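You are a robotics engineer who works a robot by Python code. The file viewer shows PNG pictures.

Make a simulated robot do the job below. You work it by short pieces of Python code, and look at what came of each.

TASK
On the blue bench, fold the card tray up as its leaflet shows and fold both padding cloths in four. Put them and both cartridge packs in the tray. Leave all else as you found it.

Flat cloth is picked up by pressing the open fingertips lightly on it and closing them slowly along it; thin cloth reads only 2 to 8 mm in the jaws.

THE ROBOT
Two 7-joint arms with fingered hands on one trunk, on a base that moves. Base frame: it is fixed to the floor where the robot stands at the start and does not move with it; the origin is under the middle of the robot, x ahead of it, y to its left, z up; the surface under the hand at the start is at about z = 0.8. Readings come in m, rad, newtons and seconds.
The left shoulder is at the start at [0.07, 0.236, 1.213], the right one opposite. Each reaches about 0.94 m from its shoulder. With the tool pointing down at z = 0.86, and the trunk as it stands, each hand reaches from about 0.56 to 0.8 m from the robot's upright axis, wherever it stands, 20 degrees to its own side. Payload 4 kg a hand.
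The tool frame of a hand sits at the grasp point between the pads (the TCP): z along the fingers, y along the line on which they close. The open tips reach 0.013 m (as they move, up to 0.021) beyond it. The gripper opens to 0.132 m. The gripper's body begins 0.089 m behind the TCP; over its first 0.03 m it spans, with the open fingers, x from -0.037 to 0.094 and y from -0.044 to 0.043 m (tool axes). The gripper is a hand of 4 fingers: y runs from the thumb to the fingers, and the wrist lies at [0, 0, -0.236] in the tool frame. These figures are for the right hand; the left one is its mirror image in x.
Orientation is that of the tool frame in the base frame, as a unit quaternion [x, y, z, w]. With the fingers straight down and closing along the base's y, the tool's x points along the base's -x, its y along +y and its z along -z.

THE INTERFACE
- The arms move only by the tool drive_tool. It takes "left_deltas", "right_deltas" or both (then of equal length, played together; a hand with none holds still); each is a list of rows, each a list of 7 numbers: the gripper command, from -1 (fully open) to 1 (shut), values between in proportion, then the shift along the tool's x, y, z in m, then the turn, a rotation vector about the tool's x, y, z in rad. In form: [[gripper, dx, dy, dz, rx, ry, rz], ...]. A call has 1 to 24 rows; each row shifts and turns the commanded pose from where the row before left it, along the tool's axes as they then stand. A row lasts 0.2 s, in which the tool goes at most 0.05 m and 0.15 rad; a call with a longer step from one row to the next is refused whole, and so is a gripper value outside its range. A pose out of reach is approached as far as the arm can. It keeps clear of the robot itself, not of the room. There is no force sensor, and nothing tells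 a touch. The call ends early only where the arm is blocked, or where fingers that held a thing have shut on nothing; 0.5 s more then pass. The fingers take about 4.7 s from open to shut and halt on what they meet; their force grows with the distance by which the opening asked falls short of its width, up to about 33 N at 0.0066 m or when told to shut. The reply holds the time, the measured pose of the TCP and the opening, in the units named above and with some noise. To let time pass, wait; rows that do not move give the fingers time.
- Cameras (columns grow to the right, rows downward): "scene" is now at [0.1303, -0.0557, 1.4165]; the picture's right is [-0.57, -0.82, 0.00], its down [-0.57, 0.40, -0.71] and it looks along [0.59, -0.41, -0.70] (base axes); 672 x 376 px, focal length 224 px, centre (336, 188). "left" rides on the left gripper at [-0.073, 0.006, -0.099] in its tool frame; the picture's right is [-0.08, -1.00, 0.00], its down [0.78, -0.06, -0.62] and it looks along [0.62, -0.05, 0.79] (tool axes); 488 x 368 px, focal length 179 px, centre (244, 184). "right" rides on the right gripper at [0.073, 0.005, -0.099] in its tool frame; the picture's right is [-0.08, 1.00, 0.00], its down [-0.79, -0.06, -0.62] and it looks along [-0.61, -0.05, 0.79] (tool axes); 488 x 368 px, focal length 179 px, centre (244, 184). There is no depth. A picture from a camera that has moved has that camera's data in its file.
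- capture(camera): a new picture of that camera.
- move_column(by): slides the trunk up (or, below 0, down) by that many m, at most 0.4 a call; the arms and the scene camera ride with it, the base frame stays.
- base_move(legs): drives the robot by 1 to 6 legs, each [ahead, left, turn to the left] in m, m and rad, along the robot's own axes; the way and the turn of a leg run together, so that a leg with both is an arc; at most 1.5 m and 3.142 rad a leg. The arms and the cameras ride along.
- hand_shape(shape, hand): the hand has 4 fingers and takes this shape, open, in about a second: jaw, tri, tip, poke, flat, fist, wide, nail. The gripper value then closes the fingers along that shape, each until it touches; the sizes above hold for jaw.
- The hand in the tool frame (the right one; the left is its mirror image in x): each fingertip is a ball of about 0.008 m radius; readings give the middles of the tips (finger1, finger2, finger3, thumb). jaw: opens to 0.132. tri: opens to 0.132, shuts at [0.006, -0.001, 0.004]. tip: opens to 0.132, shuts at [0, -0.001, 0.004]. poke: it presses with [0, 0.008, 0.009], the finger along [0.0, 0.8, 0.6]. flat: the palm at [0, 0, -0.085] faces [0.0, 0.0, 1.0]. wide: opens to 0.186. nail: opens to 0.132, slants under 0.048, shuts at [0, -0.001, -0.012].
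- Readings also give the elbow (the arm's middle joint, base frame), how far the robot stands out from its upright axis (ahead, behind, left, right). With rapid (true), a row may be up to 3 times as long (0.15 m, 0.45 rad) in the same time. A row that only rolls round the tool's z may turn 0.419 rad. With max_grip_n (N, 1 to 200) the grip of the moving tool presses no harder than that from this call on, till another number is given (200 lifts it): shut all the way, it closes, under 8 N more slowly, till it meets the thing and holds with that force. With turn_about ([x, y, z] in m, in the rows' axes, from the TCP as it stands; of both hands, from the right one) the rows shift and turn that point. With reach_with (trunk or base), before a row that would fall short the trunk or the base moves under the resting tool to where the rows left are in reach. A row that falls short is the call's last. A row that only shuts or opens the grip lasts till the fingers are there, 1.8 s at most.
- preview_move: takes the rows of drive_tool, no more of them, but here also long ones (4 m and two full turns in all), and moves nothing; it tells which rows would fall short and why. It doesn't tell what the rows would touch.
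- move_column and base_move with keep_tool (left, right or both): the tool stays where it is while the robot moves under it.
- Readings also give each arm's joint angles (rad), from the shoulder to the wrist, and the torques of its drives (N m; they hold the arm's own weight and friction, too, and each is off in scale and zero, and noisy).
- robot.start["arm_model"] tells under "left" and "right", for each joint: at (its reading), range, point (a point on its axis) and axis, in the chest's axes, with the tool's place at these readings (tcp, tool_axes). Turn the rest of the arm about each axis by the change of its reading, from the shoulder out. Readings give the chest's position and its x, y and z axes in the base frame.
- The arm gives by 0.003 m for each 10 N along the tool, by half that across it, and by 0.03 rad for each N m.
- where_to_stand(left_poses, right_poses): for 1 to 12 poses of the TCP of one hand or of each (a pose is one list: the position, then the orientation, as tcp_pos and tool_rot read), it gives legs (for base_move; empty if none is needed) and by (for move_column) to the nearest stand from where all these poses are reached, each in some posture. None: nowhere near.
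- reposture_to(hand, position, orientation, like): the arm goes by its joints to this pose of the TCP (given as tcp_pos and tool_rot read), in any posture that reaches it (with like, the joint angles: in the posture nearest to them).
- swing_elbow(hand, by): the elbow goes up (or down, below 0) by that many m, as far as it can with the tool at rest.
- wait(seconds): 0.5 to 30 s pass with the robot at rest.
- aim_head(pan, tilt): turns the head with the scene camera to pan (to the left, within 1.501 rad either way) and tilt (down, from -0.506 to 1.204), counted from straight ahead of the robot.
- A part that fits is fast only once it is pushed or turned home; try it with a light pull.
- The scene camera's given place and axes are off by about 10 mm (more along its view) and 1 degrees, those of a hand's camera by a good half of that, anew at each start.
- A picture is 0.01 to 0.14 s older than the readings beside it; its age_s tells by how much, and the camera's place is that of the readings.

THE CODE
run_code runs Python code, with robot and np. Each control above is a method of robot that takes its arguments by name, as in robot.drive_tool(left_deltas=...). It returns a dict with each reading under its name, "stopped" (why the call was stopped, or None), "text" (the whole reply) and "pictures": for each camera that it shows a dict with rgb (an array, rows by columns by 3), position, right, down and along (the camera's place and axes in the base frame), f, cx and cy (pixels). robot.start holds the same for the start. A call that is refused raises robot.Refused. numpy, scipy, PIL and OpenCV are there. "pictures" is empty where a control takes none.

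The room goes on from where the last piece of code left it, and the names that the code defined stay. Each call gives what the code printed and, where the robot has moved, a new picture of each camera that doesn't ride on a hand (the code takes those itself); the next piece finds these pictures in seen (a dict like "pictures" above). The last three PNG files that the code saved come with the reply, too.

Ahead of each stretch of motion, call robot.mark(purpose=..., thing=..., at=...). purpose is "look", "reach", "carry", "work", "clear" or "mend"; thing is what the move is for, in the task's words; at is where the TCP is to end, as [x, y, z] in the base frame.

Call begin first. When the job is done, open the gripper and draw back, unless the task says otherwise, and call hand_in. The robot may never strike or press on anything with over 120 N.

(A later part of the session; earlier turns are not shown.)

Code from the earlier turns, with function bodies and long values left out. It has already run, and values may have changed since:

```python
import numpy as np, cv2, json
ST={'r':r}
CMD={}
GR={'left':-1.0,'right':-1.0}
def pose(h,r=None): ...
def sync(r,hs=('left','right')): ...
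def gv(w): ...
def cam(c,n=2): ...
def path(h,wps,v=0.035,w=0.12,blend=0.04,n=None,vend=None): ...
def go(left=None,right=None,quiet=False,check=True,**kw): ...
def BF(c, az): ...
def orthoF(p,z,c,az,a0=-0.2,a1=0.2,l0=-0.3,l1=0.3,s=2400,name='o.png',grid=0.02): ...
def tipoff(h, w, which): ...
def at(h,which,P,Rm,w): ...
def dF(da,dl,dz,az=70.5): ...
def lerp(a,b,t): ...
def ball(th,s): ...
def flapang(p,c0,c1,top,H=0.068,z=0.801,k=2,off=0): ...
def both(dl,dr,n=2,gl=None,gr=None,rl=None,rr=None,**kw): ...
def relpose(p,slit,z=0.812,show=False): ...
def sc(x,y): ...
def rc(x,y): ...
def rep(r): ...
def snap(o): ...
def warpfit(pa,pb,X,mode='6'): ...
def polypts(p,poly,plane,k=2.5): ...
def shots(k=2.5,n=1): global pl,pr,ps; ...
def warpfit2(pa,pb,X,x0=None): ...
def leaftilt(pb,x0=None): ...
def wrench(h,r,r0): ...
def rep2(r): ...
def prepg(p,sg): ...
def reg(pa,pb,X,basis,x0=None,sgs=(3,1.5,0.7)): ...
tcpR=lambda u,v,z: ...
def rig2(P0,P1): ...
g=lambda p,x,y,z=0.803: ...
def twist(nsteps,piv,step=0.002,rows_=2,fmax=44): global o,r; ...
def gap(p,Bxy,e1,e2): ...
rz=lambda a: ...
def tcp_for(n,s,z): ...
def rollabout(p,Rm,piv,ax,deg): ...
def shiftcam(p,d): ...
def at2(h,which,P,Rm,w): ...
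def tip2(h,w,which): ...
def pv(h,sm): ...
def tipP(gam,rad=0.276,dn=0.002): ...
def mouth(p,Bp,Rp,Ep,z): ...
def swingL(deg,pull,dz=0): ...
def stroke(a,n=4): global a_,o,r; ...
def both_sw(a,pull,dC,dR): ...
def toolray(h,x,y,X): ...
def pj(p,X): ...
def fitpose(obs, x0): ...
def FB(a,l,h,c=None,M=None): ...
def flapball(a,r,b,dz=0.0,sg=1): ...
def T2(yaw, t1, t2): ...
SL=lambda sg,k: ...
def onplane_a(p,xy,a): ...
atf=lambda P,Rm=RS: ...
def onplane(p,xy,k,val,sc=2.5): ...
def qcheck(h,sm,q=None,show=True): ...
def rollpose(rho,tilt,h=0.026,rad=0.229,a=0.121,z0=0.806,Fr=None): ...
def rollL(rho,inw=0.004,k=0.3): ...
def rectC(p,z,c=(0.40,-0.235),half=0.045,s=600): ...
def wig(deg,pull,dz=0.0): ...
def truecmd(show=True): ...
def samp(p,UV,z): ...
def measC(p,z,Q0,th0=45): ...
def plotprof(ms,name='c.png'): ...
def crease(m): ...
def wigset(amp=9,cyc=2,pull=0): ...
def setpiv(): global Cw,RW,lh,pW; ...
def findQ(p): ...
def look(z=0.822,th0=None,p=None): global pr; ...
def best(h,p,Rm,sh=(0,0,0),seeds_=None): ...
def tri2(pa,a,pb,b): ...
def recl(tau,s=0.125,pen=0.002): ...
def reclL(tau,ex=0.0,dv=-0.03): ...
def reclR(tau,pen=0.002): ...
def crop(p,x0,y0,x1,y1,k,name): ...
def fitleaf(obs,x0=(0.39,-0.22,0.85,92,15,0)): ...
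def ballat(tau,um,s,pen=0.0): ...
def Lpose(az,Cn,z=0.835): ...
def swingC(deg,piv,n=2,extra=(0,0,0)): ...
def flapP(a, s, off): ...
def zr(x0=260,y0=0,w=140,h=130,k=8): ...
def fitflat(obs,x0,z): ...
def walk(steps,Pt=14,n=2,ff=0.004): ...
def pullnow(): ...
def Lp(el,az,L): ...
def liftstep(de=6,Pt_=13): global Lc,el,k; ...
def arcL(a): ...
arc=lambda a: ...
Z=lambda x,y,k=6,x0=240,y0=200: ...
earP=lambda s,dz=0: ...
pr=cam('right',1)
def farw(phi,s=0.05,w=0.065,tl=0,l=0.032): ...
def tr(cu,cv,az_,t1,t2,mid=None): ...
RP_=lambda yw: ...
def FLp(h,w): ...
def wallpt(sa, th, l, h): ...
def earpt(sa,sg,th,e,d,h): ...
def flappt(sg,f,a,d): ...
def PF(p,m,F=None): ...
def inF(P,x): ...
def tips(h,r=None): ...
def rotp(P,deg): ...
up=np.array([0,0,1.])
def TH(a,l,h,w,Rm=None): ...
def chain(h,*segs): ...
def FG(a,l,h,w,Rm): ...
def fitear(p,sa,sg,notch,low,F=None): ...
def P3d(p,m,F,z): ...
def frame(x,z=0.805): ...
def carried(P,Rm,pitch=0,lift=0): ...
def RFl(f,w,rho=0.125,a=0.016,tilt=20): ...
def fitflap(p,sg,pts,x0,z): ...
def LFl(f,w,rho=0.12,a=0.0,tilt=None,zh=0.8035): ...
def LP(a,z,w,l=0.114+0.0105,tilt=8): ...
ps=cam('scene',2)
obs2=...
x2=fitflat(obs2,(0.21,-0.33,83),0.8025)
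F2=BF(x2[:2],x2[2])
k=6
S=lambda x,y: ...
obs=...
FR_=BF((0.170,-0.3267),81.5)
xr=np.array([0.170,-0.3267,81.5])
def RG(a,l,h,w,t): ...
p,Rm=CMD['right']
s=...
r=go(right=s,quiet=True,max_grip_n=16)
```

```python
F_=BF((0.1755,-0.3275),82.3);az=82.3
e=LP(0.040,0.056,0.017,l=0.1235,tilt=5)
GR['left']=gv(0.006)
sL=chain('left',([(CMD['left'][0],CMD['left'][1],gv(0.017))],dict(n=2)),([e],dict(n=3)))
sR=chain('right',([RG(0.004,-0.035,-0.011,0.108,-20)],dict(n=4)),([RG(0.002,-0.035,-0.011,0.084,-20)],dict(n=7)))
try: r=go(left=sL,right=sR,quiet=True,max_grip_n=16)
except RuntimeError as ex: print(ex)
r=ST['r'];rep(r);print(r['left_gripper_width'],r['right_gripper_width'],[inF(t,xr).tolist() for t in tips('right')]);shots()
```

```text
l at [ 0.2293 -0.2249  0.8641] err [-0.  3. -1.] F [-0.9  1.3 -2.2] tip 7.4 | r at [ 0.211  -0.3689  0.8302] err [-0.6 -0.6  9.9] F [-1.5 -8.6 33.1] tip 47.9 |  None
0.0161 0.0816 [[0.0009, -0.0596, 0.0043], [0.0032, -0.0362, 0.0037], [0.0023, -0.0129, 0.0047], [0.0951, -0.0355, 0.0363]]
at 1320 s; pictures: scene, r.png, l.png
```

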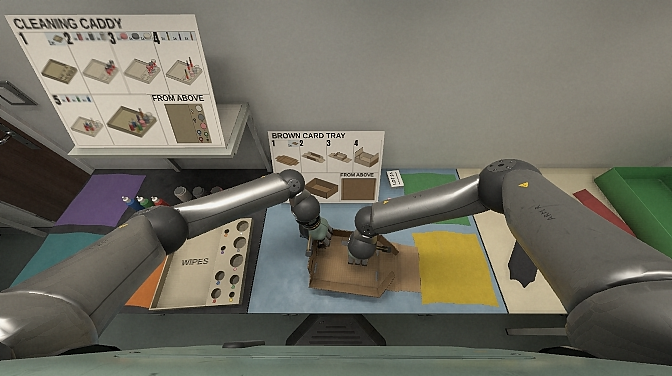

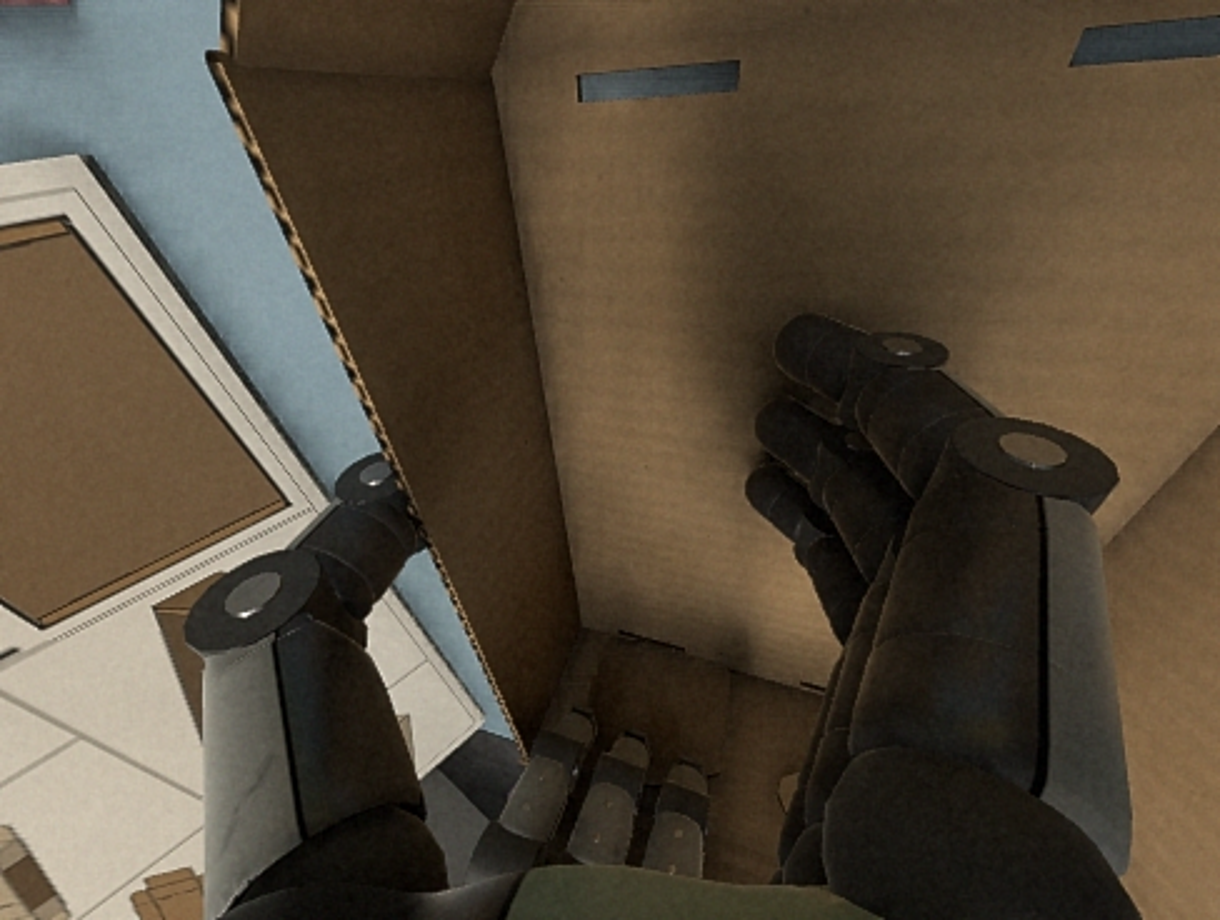

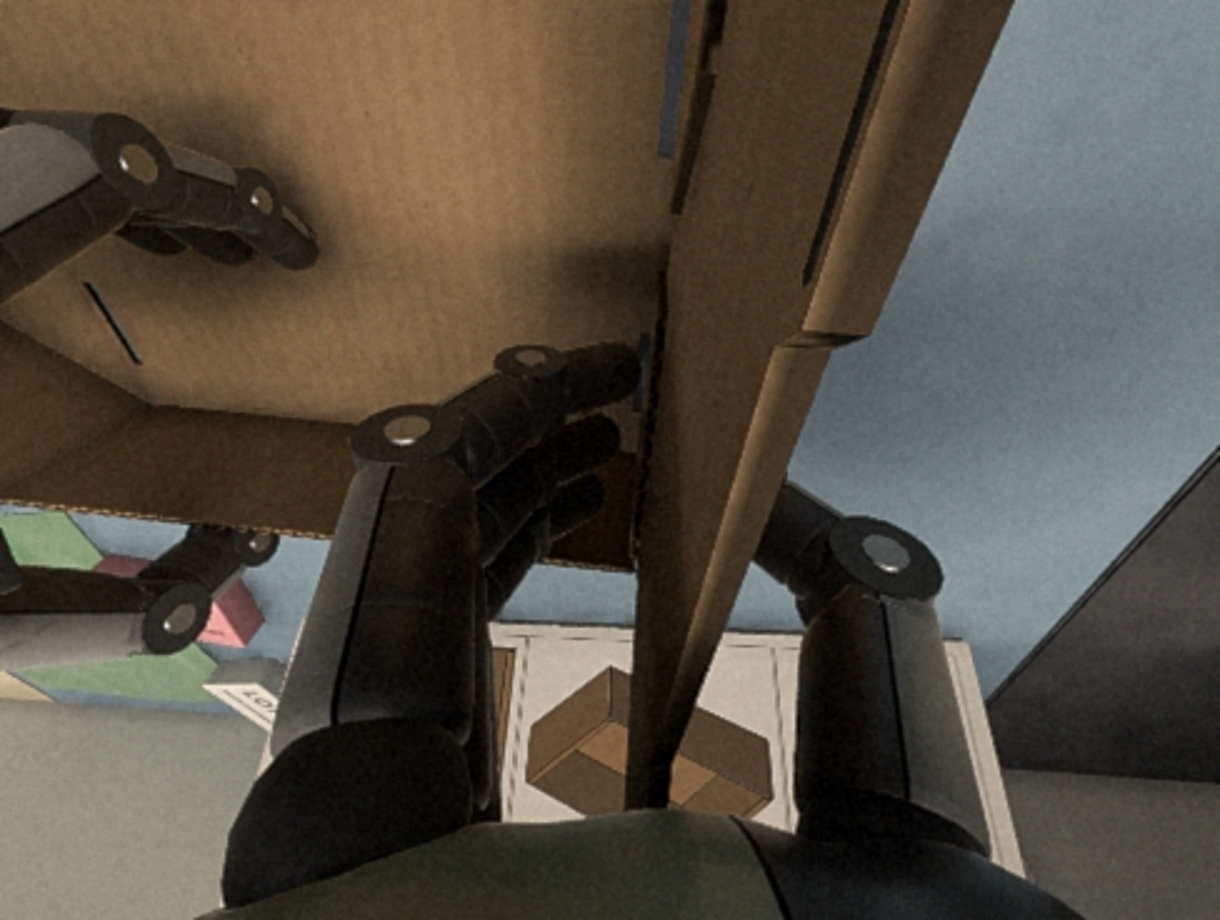

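```python
e=LP(0.040,0.056,0.006,l=0.1235,tilt=5)
try: r=go(left=[(e[0],e[1],1.0),(e[0],e[1],1.0)],quiet=True,max_grip_n=22)
except RuntimeError as ex: print(ex)
r=ST['r'];rep(r);print(r['left_gripper_width'],r['right_gripper_width'],np.round(r['left_fingertips'],4))
```

```text
l at [ 0.2292 -0.2231  0.8643] err [-0.8 -0.6 -0.3] F [-1.4 -5.7 -3.1] tip 6.2 | r at [ 0.2118 -0.3689  0.8305] err [ 0.2 -0.6 10.2] F [-0.  -7.4 33.2] tip 49.7 |  None
0.0091 0.084 [[-0.0219  0.0057  0.0043]
 [ 0.0004  0.0064  0.0046]
 [ 0.0226  0.0058  0.0034]
 [-0.0003 -0.0148  0.0018]]
at 1321 s; pictures: scene
```

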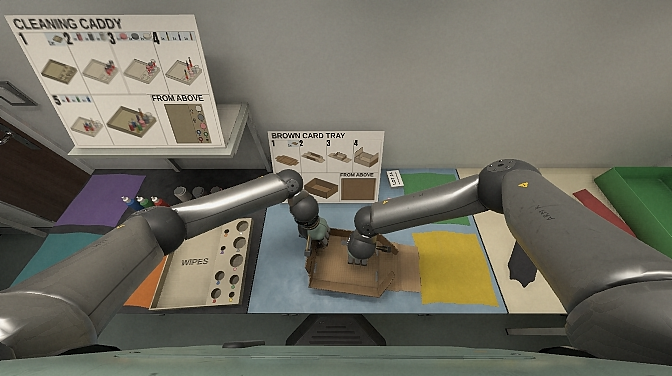

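```python
p,Rm=CMD['right']
RW=T2(xr[2]+90,-12,0)
s=chain('right',([(p+0.012*up,Rm,gv(0.095))],dict(n=2)),([(FR_(0.045,-0.03,0.885),Rm,gv(0.11)),(FR_(-0.03,-0.012,0.915),RW,gv(0.132))],dict(v=0.03,blend=0.02)))
robot.mark(purpose='reach',thing='card tray: near wall, wide grip',at=list(s[-1][0]))
r=go(right=s,quiet=True)
r=robot.hand_shape(shape='wide',hand='right');ST['r']=r;GR['right']=-1.0
rep(r);print(r['right_gripper_width'],np.round(r['right_fingertips'],4),r['left_gripper_width']);shots()
```

```text
l at [ 0.2305 -0.2219  0.8642] err [ 0.4  0.5 -0.4] F [-1.8 -4.2 -2. ] tip 6.0 | r at [ 0.133  -0.3349  0.9066] err [-5.6 -0.7 -8.4] F [ -2.2  -0.9 -14.4] tip 98.1 |  None
0.1846 [[ 0.0232  0.0998 -0.0107]
 [ 0.      0.1016 -0.0118]
 [-0.0231  0.101  -0.0122]
 [ 0.0003 -0.1011 -0.0155]] 0.0075
at 1326 s; pictures: scene, r.png, l.png
```

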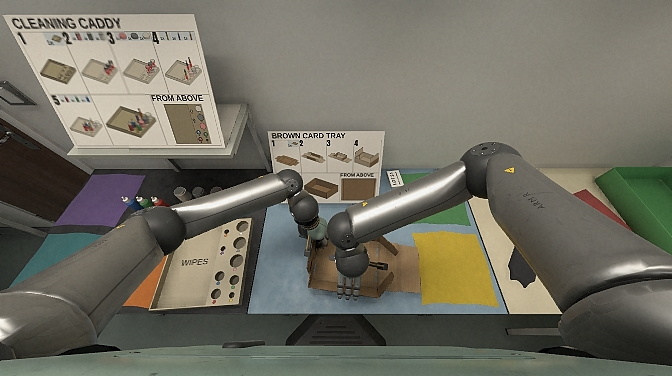

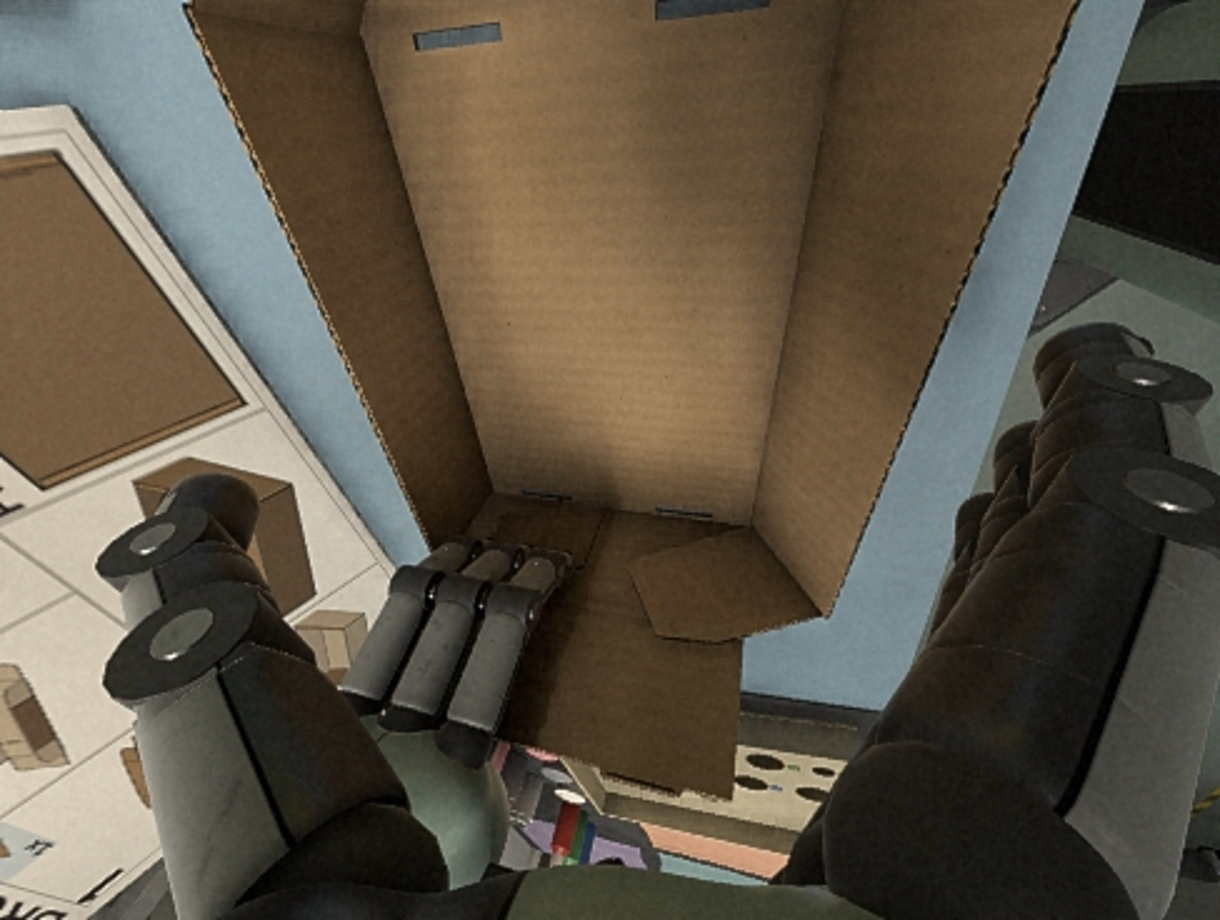

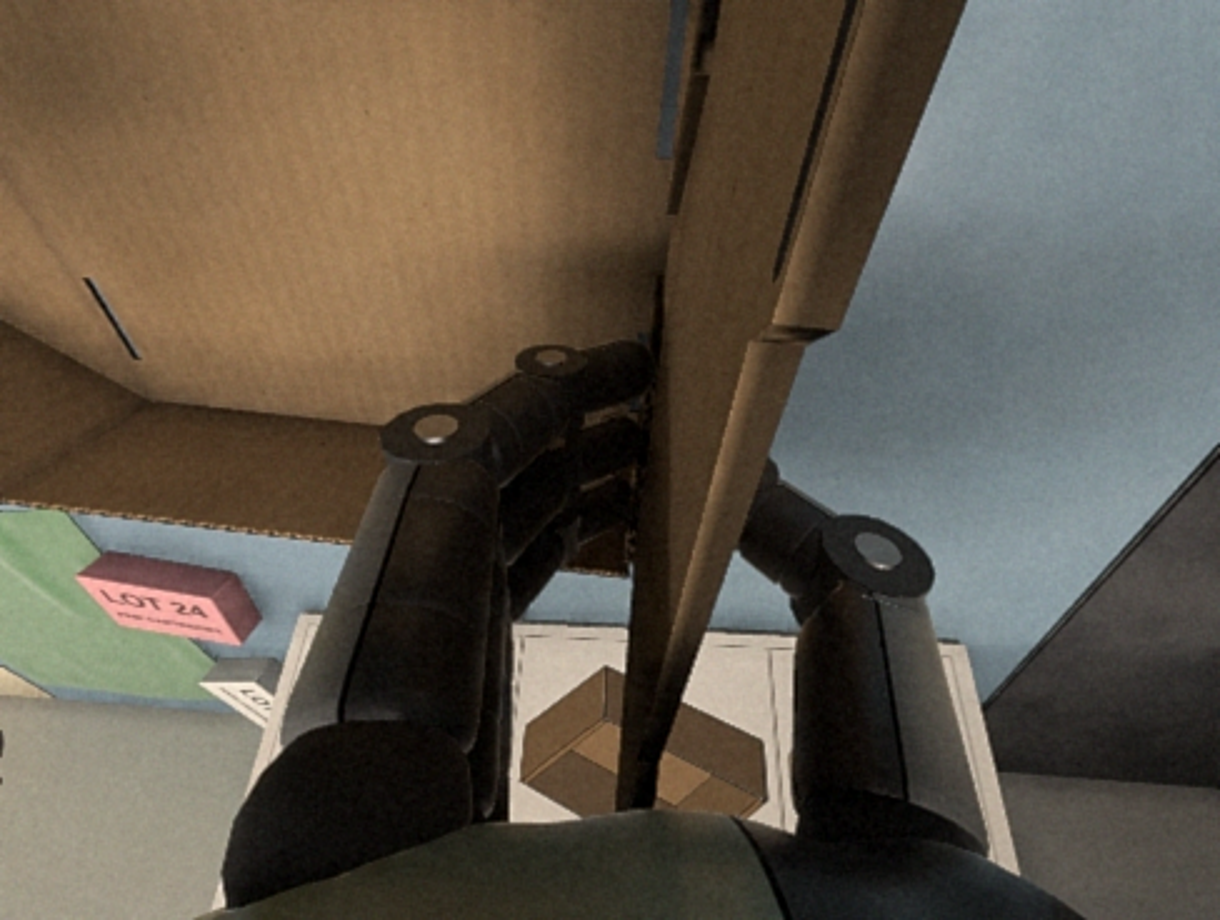

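```python
sync(r,['right'])
obs2=[(pr,2.5,(414,42),SL(-1,0)),(pr,2.5,(500,31),SL(-1,1)),(pr,2.5,(656,9),SL(-1,2)),(pr,2.5,(522,492),SL(1,0)),(pr,2.5,(572,499),SL(1,1)),(pr,2.5,(656,511),SL(1,2)),(pr,2.5,(712,517),SL(1,3))]
fitpose(obs2,(0.17,-0.33,0.8015,82,0,0))
x2=fitflat(obs2,(0.17,-0.33,83),0.8025);F2=BF(x2[:2],x2[2])
for th in (85,90,95): print('far',th,P3d(pr,wallpt(1,th,-0.109,0.066),F2,0.8015),P3d(pr,wallpt(1,th,0.07,0.066),F2,0.8015))
for th in (50,60,70): print('near',th,P3d(pr,wallpt(-1,th,0.109,0.066),F2,0.8015),P3d(pr,wallpt(-1,th,-0.05,0.066),F2,0.8015))
def intool(p,h,xy,x0):
    P,Rm=pose(h);o=Rm.T@(np.array(p['position'])-P);dv=Rm.T@(np.array(p['along'])*p['f']+np.array(p['right'])*(xy[0]/2.5-p['cx'])+np.array(p['down'])*(xy[1]/2.5-p['cy']))
    return np.round(o+dv*(x0-o[0])/dv[0],4)
print(intool(pr,'right',(1140,375),0.033),intool(pr,'right',(1170,490),0.034),intool(pr,'right',(1090,355),0.023),intool(pr,'right',(151,538),0.011),intool(pr,'right',(180,632),0.012))
```

```text
[ 0.1638 -0.3249  0.8061 79.7964  0.8795  0.531 ] rms 0.72
flat [ 0.1645 -0.3249 79.7675] rms 1.38
far 85 [165.  38.] [403. 511.]
far 90 [181.  36.] [413. 513.]
far 95 [199.  34.] [423. 514.]
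near 50 [853. 601.] [1021.  257.]
near 60 [834. 610.] [990. 264.]
near 70 [812. 615.] [950. 270.]
[ 0.033   0.0867 -0.0334] [ 0.034   0.0677 -0.0589] [ 0.023   0.1036 -0.009 ] [ 0.011  -0.0958 -0.0342] [ 0.012  -0.0697 -0.0573]
at 1326 s; pictures: none, as the robot has not moved
```

```python
xr=np.array([0.1642,-0.3249,79.8]);FR_=BF(xr[:2],xr[2])
def WG(a,l,z,t):
    Rm=T2(xr[2]+90,t,0);return (FR_(a,l,z)-Rm@np.array([0,0.101,-0.012]),Rm,-1.0)
L0=-0.008
s1=path('right',[WG(-0.148,L0,0.875,-20),WG(-0.143,L0,0.843,-20)],v=0.025,blend=0.01)
s2=chain('right',([WG(-0.148,L0,0.875,-20),WG(-0.143,L0,0.843,-20)],dict(v=0.025,blend=0.01)),([WG(-0.134,L0,0.843,-20),WG(-0.118,L0,0.853,-20),WG(-0.101,L0,0.859,-18)],dict(v=0.008,blend=0.006)))
print(len(s2),pv('right',s2+path('right',[WG(-0.101,L0,0.862,0)],n=1)))
robot.mark(purpose='work',thing='card tray: near wall upright',at=list(s2[-1][0]))
r=go(right=s2,quiet=True);rep(r);shots()
```

```text
11 every row is in reach
l at [ 0.2307 -0.2219  0.8644] err [ 0.6  0.6 -0.2] F [-0.8 -4.1 -1.4] tip 6.0 | r at [ 0.1613 -0.3321  0.8787] err [-0.2  0.4 -0.1] F [ -2.2  -1.7 -14.7] tip 100.9 |  None
at 1329 s; pictures: scene, r.png, l.png
```

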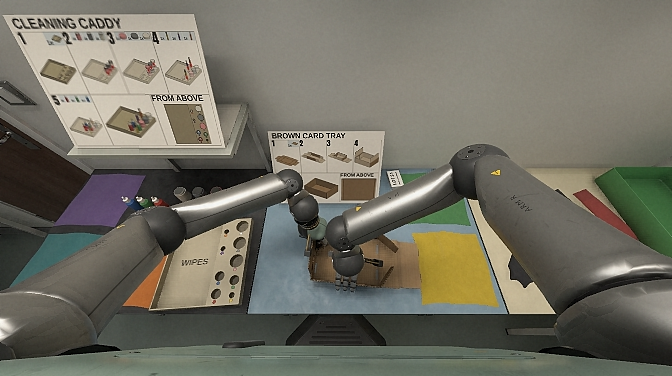

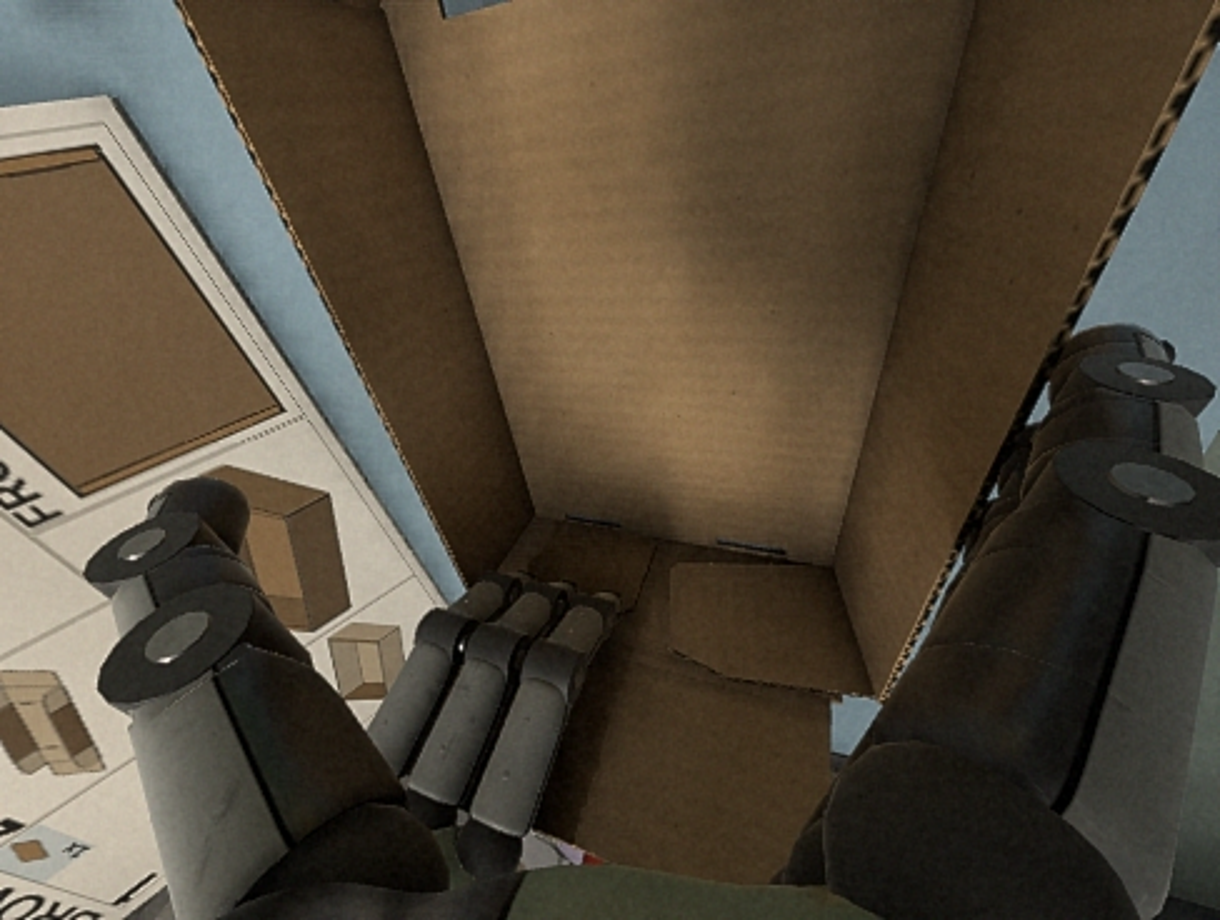

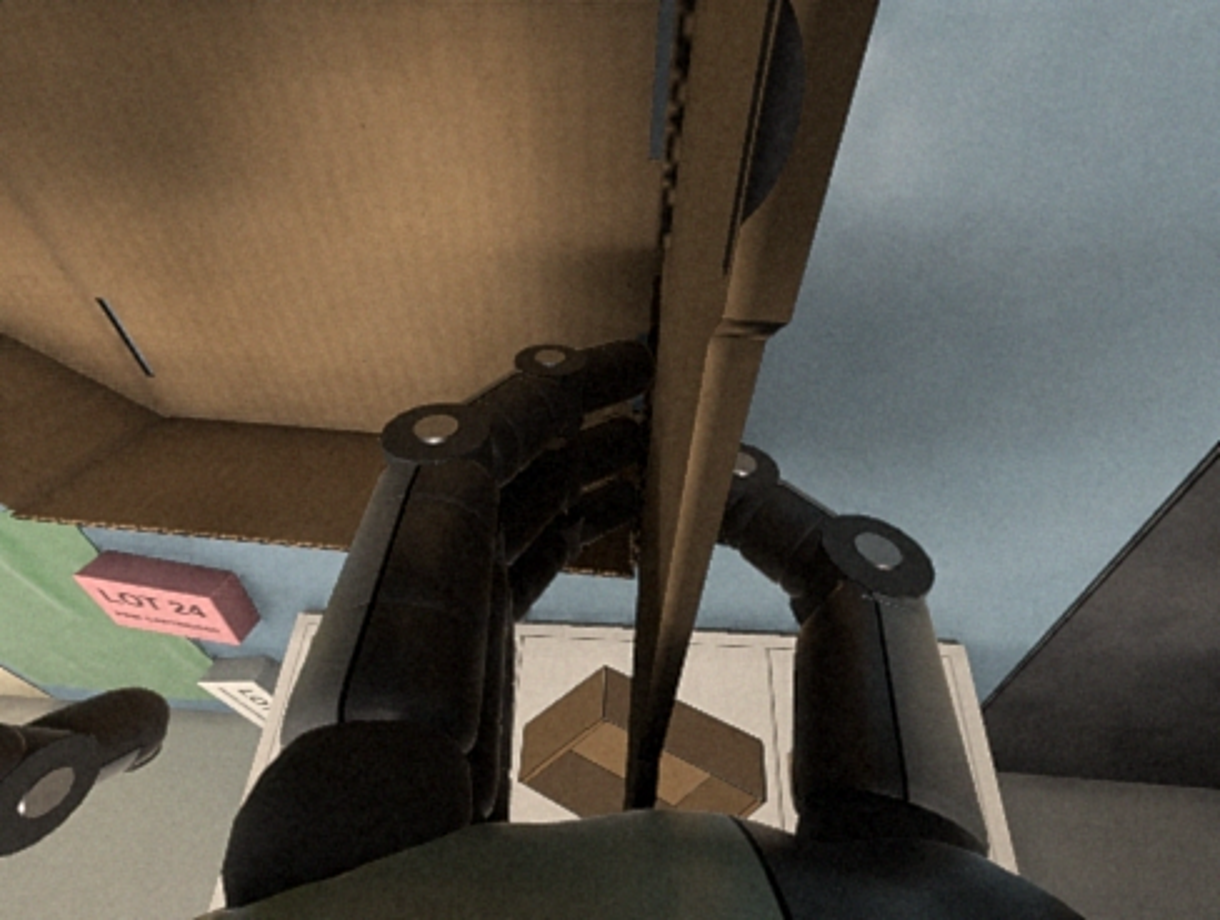

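```python
obs2=[(pr,2.5,(443,8),SL(-1,0)),(pr,2.5,(566,517),SL(1,0)),(pr,2.5,(622,526),SL(1,1)),(pr,2.5,(717,542),SL(1,2)),(pr,2.5,(787,553),SL(1,3))]
fitpose(obs2,(0.17,-0.33,0.8015,82,0,0))
x2=fitflat(obs2,(0.17,-0.33,83),0.804);F2=BF(x2[:2],x2[2])
for th in (85,90,95): print('far',th,P3d(pr,wallpt(1,th,-0.06,0.066),F2,0.8025),P3d(pr,wallpt(1,th,0.09,0.066),F2,0.8025))
for th in (75,80,85,90): print('near',th,P3d(pr,wallpt(-1,th,0.109,0.066),F2,0.8025),P3d(pr,wallpt(-1,th,-0.06,0.066),F2,0.8025))
print([inF(t,x2).tolist() for t in tips('right')],np.round(r['right_fingertips'],4))
```

```text
[ 0.1709 -0.3323  0.8003 84.4308  2.3978  5.4047] rms 0.35
flat [ 0.1671 -0.3248 81.4235] rms 0.71
far 85 [274. 248.] [450. 572.]
far 90 [287. 248.] [459. 575.]
far 95 [303. 247.] [470. 577.]
near 75 [905. 699.] [1236.  193.]
near 80 [889. 698.] [1190.  197.]
near 85 [872. 696.] [1143.  201.]
near 90 [856. 693.] [1096.  204.]
[[-0.107, -0.0288, 0.0534], [-0.1064, -0.0061, 0.0538], [-0.1072, 0.0171, 0.054], [0.0869, -0.01, 0.1207]] [[ 0.0232  0.1029 -0.0129]
 [ 0.0004  0.1027 -0.0133]
 [-0.0227  0.1039 -0.0139]
 [-0.0002 -0.1018 -0.0176]]
at 1329 s; pictures: none, as the robot has not moved
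```

```python
xr=np.array([0.1685,-0.325,81.8]);FR_=BF(xr[:2],xr[2])
s=path('right',[WG(-0.097,L0,0.859,-15),WG(-0.097,L0,0.860,-7),WG(-0.099,L0,0.861,-1.5)],v=0.006,w=0.05,blend=0.004)
r=go(right=s,quiet=True);rep(r);shots();print([inF(t,xr).tolist() for t in tips('right')],np.round(r['right_fingertips'],4))
```

```text
l at [ 0.2306 -0.222   0.8644] err [ 0.5  0.4 -0.2] F [-0.8 -4.8 -1.7] tip 6.0 | r at [ 0.1693 -0.3331  0.852 ] err [-0.3  0.1  0.4] F [ -2.7   0.1 -16.5] tip 100.7 |  None
[[-0.1012, -0.0309, 0.0567], [-0.101, -0.0081, 0.057], [-0.1004, 0.0154, 0.0565], [0.1033, -0.0079, 0.0658]] [[ 0.0232  0.1029 -0.0129]
 [ 0.0004  0.1027 -0.0133]
 [-0.0231  0.1022 -0.0128]
 [-0.0002 -0.1018 -0.0176]]
at 1331 s; pictures: scene, r.png, l.png
```

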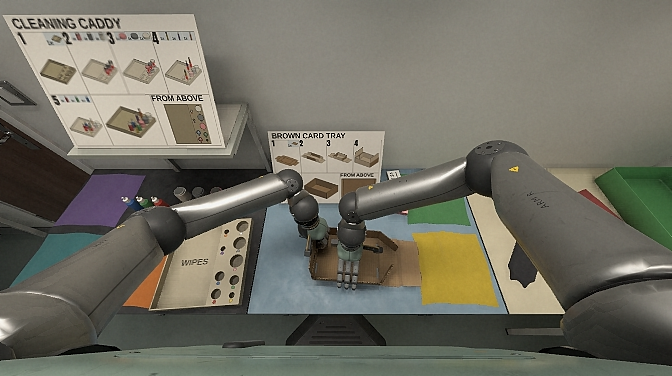

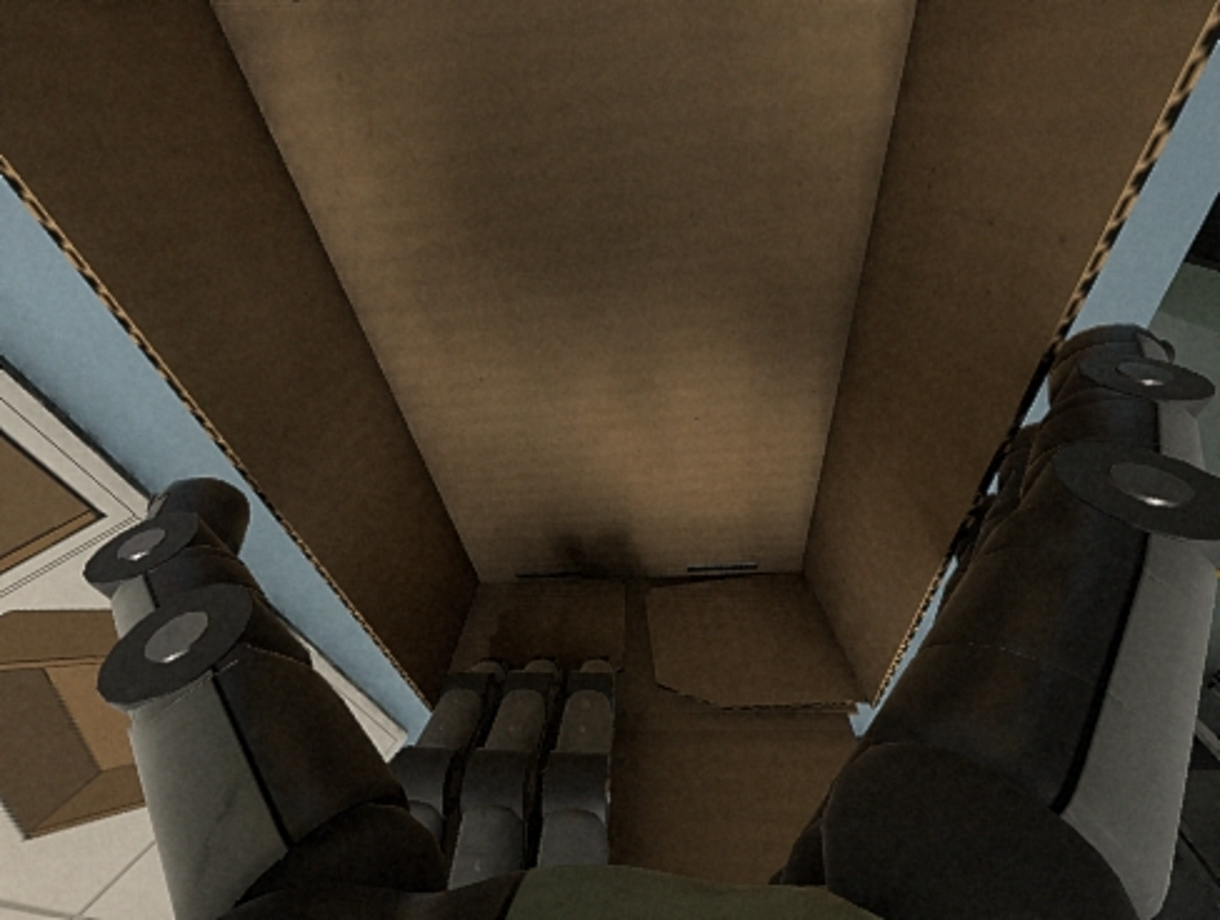

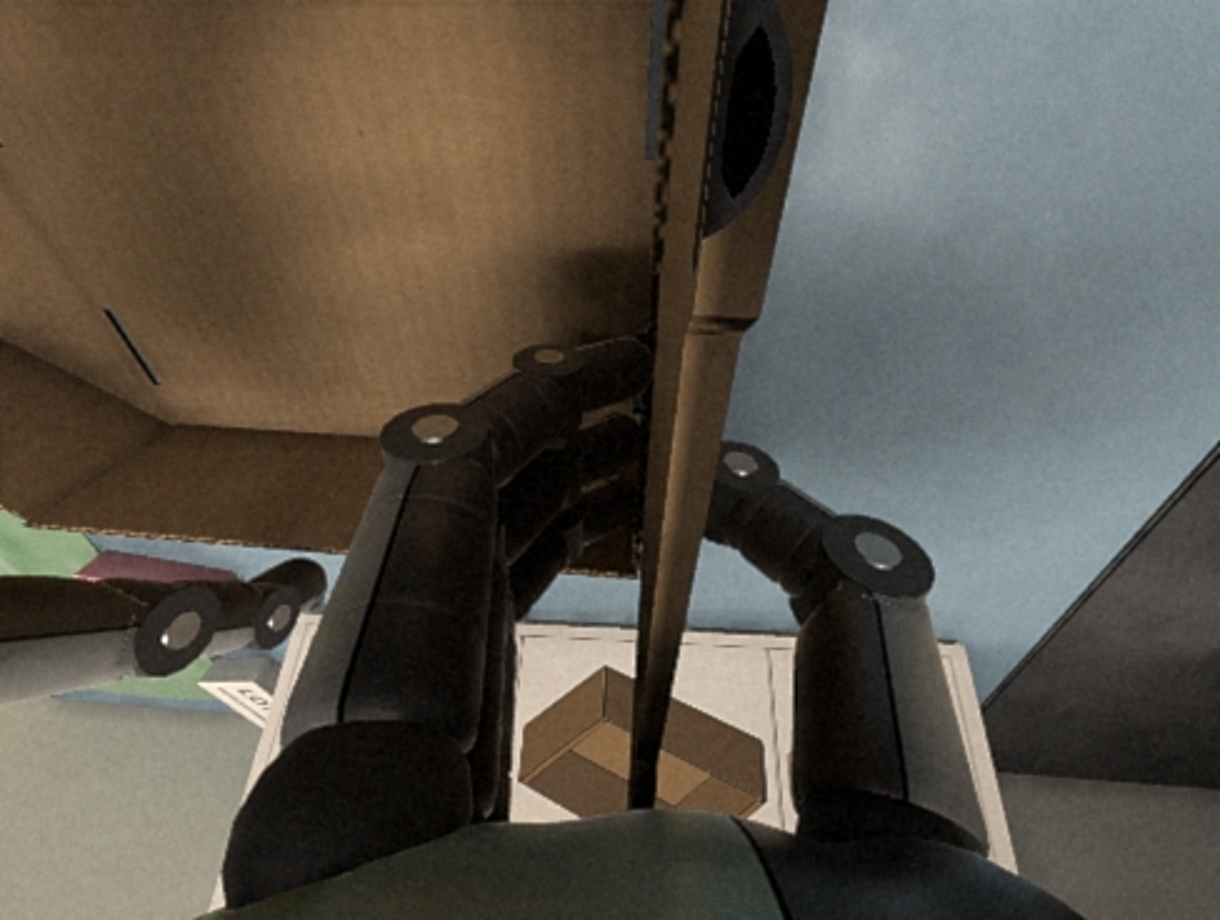

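```python
xr=np.array([0.1695,-0.325,82.3]);FR_=BF(xr[:2],xr[2])
s=path('right',[WG(-0.100,-0.022,0.8595,1.0),WG(-0.100,-0.024,0.8555,1.3)],v=0.005,w=0.03,blend=0.003)
r=go(right=s,quiet=True);rep(r);shots();print([inF(t,xr).tolist() for t in tips('right')],np.round(r['right_fingertips'],4))
```

```text
l at [ 0.2304 -0.2221  0.8644] err [ 0.3  0.4 -0.2] F [-1.1 -5.3 -1.8] tip 6.0 | r at [ 0.1672 -0.3471  0.8442] err [0.3 1.8 3. ] F [ -1.7   2.8 -11.9] tip 100.7 |  None
[[-0.1018, -0.0456, 0.0537], [-0.1016, -0.0228, 0.0542], [-0.1006, 0.0007, 0.0531], [0.1039, -0.0213, 0.0528]] [[ 0.0232  0.1029 -0.0129]
 [ 0.0004  0.1027 -0.0133]
 [-0.0231  0.1016 -0.0122]
 [-0.0007 -0.1028 -0.0173]]
at 1332 s; pictures: scene, r.png, l.png
```

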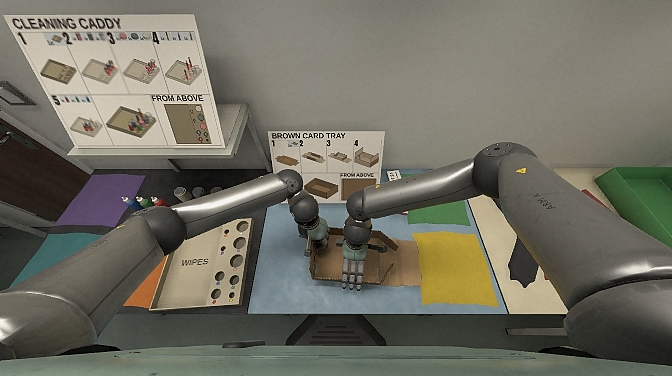

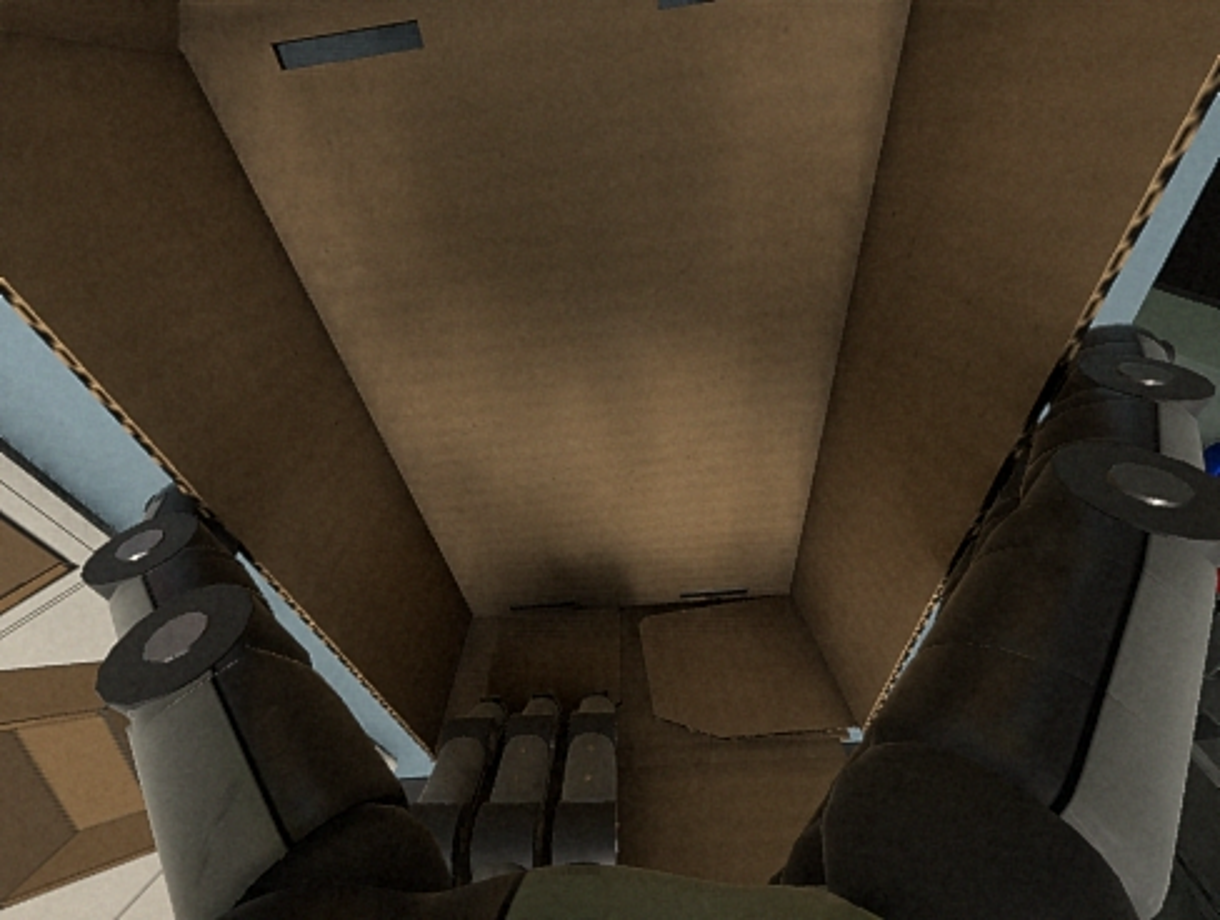

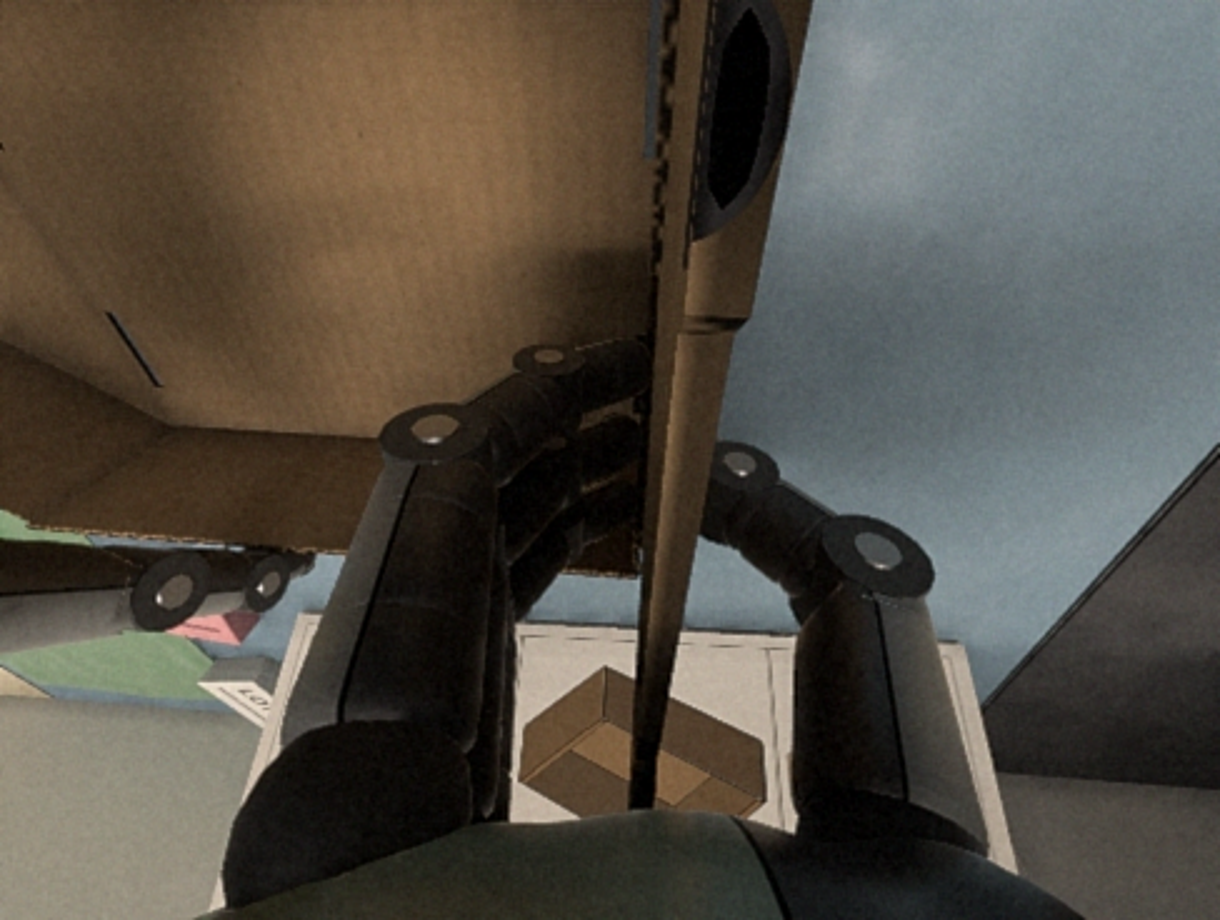

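```python
p,Rm=CMD['right']
try: r=go(right=[(p,Rm,-0.86)]*3,quiet=True,max_grip_n=10)
except RuntimeError as ex: print(ex)
r=ST['r'];rep(r);shots();print(r['right_gripper_width'],[inF(t,xr).tolist() for t in tips('right')],np.round(r['right_fingertips'],4))
```

```text
l at [ 0.2303 -0.2222  0.8644] err [ 0.2  0.3 -0.2] F [-1.5 -5.7 -2.3] tip 6.0 | r at [ 0.1681 -0.348   0.8437] err [1.1 0.8 2.5] F [ -1.1   1.9 -10.6] tip 99.5 |  None
0.1833 [[-0.0955, -0.0464, 0.0495], [-0.0975, -0.0237, 0.0507], [-0.0967, 0.0002, 0.0507], [0.1046, -0.0232, 0.0513]] [[ 0.023   0.0975 -0.0096]
 [ 0.0003  0.0995 -0.0107]
 [-0.0236  0.0986 -0.0107]
 [ 0.0005 -0.1025 -0.016 ]]
at 1334 s; pictures: scene, r.png, l.png
```

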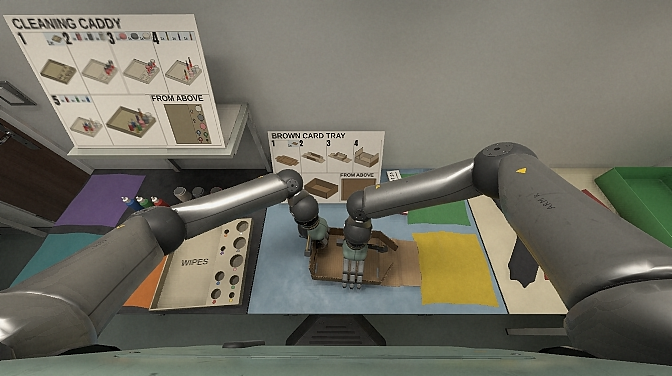

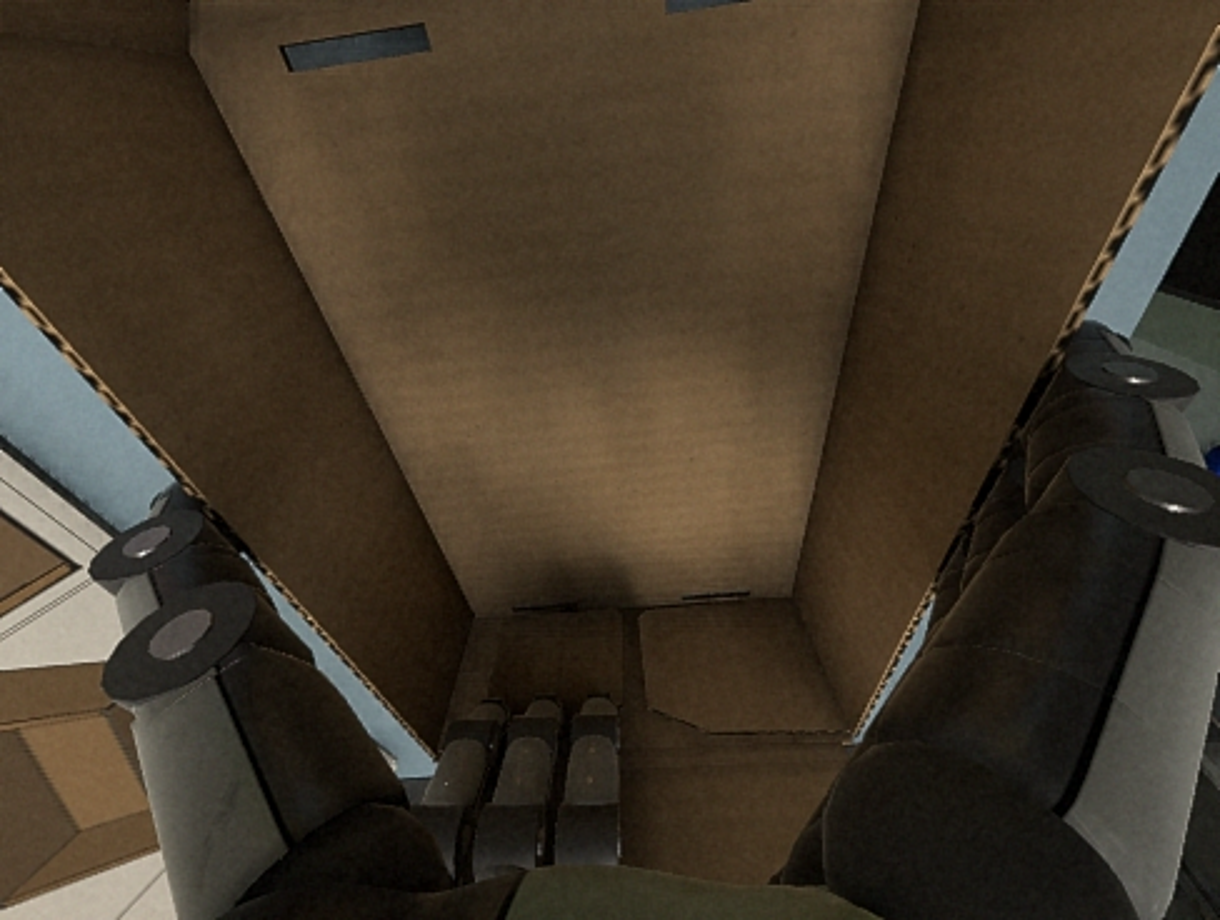

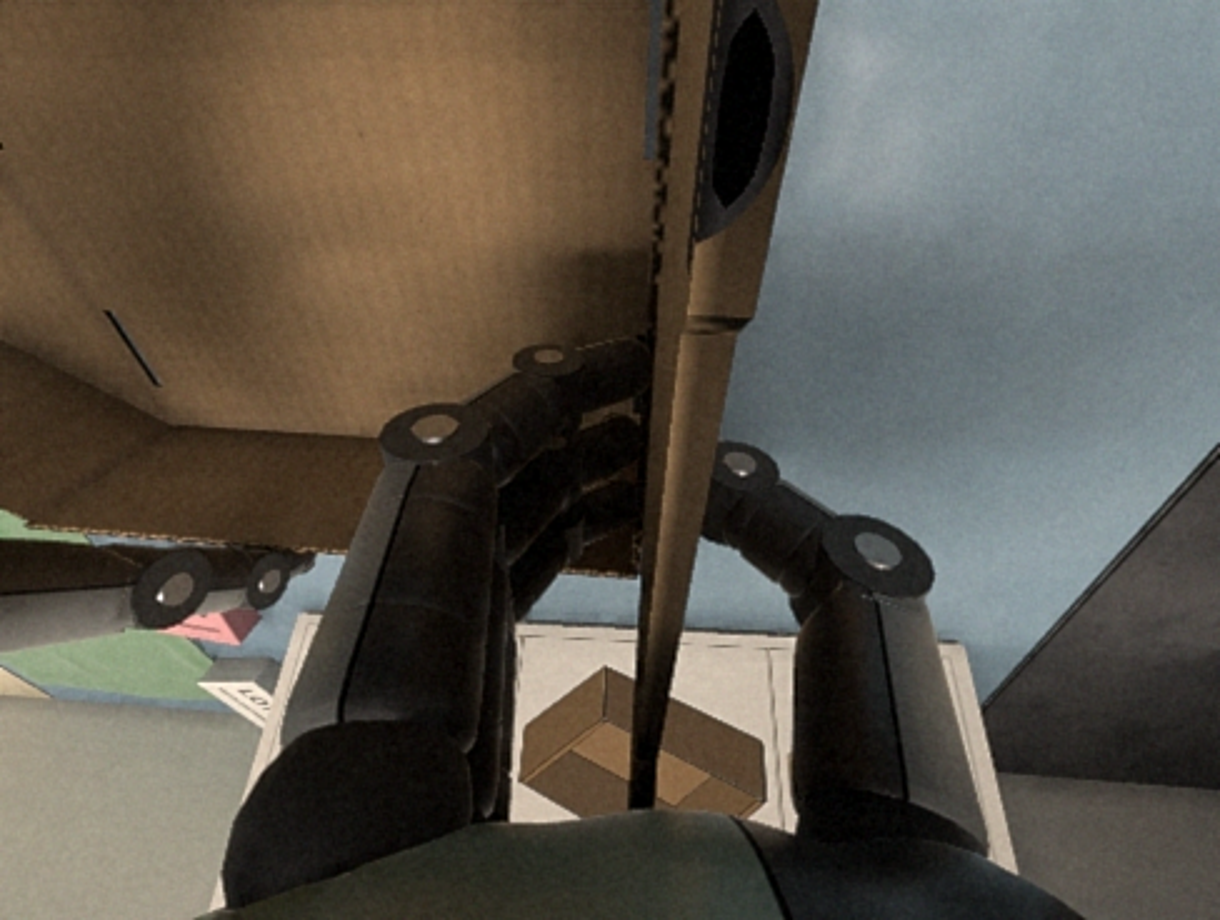

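```python
GR['left']=gv(0.008)
F_=BF((0.1745,-0.3275),83.2);az=83.2
def LF(l,z,w,tilt,a=0.0): return at('left','f2',F_(a,l,0.8035+z),T2(az-180,tilt,0),w)
p,Rm=CMD['left']
s=chain('left',([(p,Rm,gv(0.024))],dict(n=3)),([LF(0.105,0.13,0.028,8,0.03),LF(0.135,0.175,0.035,12,0.01),LF(0.215,0.165,0.06,20),LF(0.245,0.115,0.07,20)],dict(v=0.03,blend=0.02)))
print(len(s),pv('left',s))
robot.mark(purpose='reach',thing='card tray: behind the left flap',at=list(s[-1][0]))
try: r=go(left=s,quiet=True)
except RuntimeError as ex: print(ex)
r=ST['r'];rep(r);shots();print(r['right_gripper_width'])
```

```text
16 every row is in reach
l at [ 0.2079 -0.0424  0.908 ] err [-0.6 -0.  -0.5] F [  0.9 -11.7 -13.4] tip 36.3 | r at [ 0.1678 -0.3482  0.8433] err [0.8 0.7 2.1] F [ -1.4   0.6 -11. ] tip 99.5 |  None
0.1823
at 1339 s; pictures: scene, r.png, l.png
```

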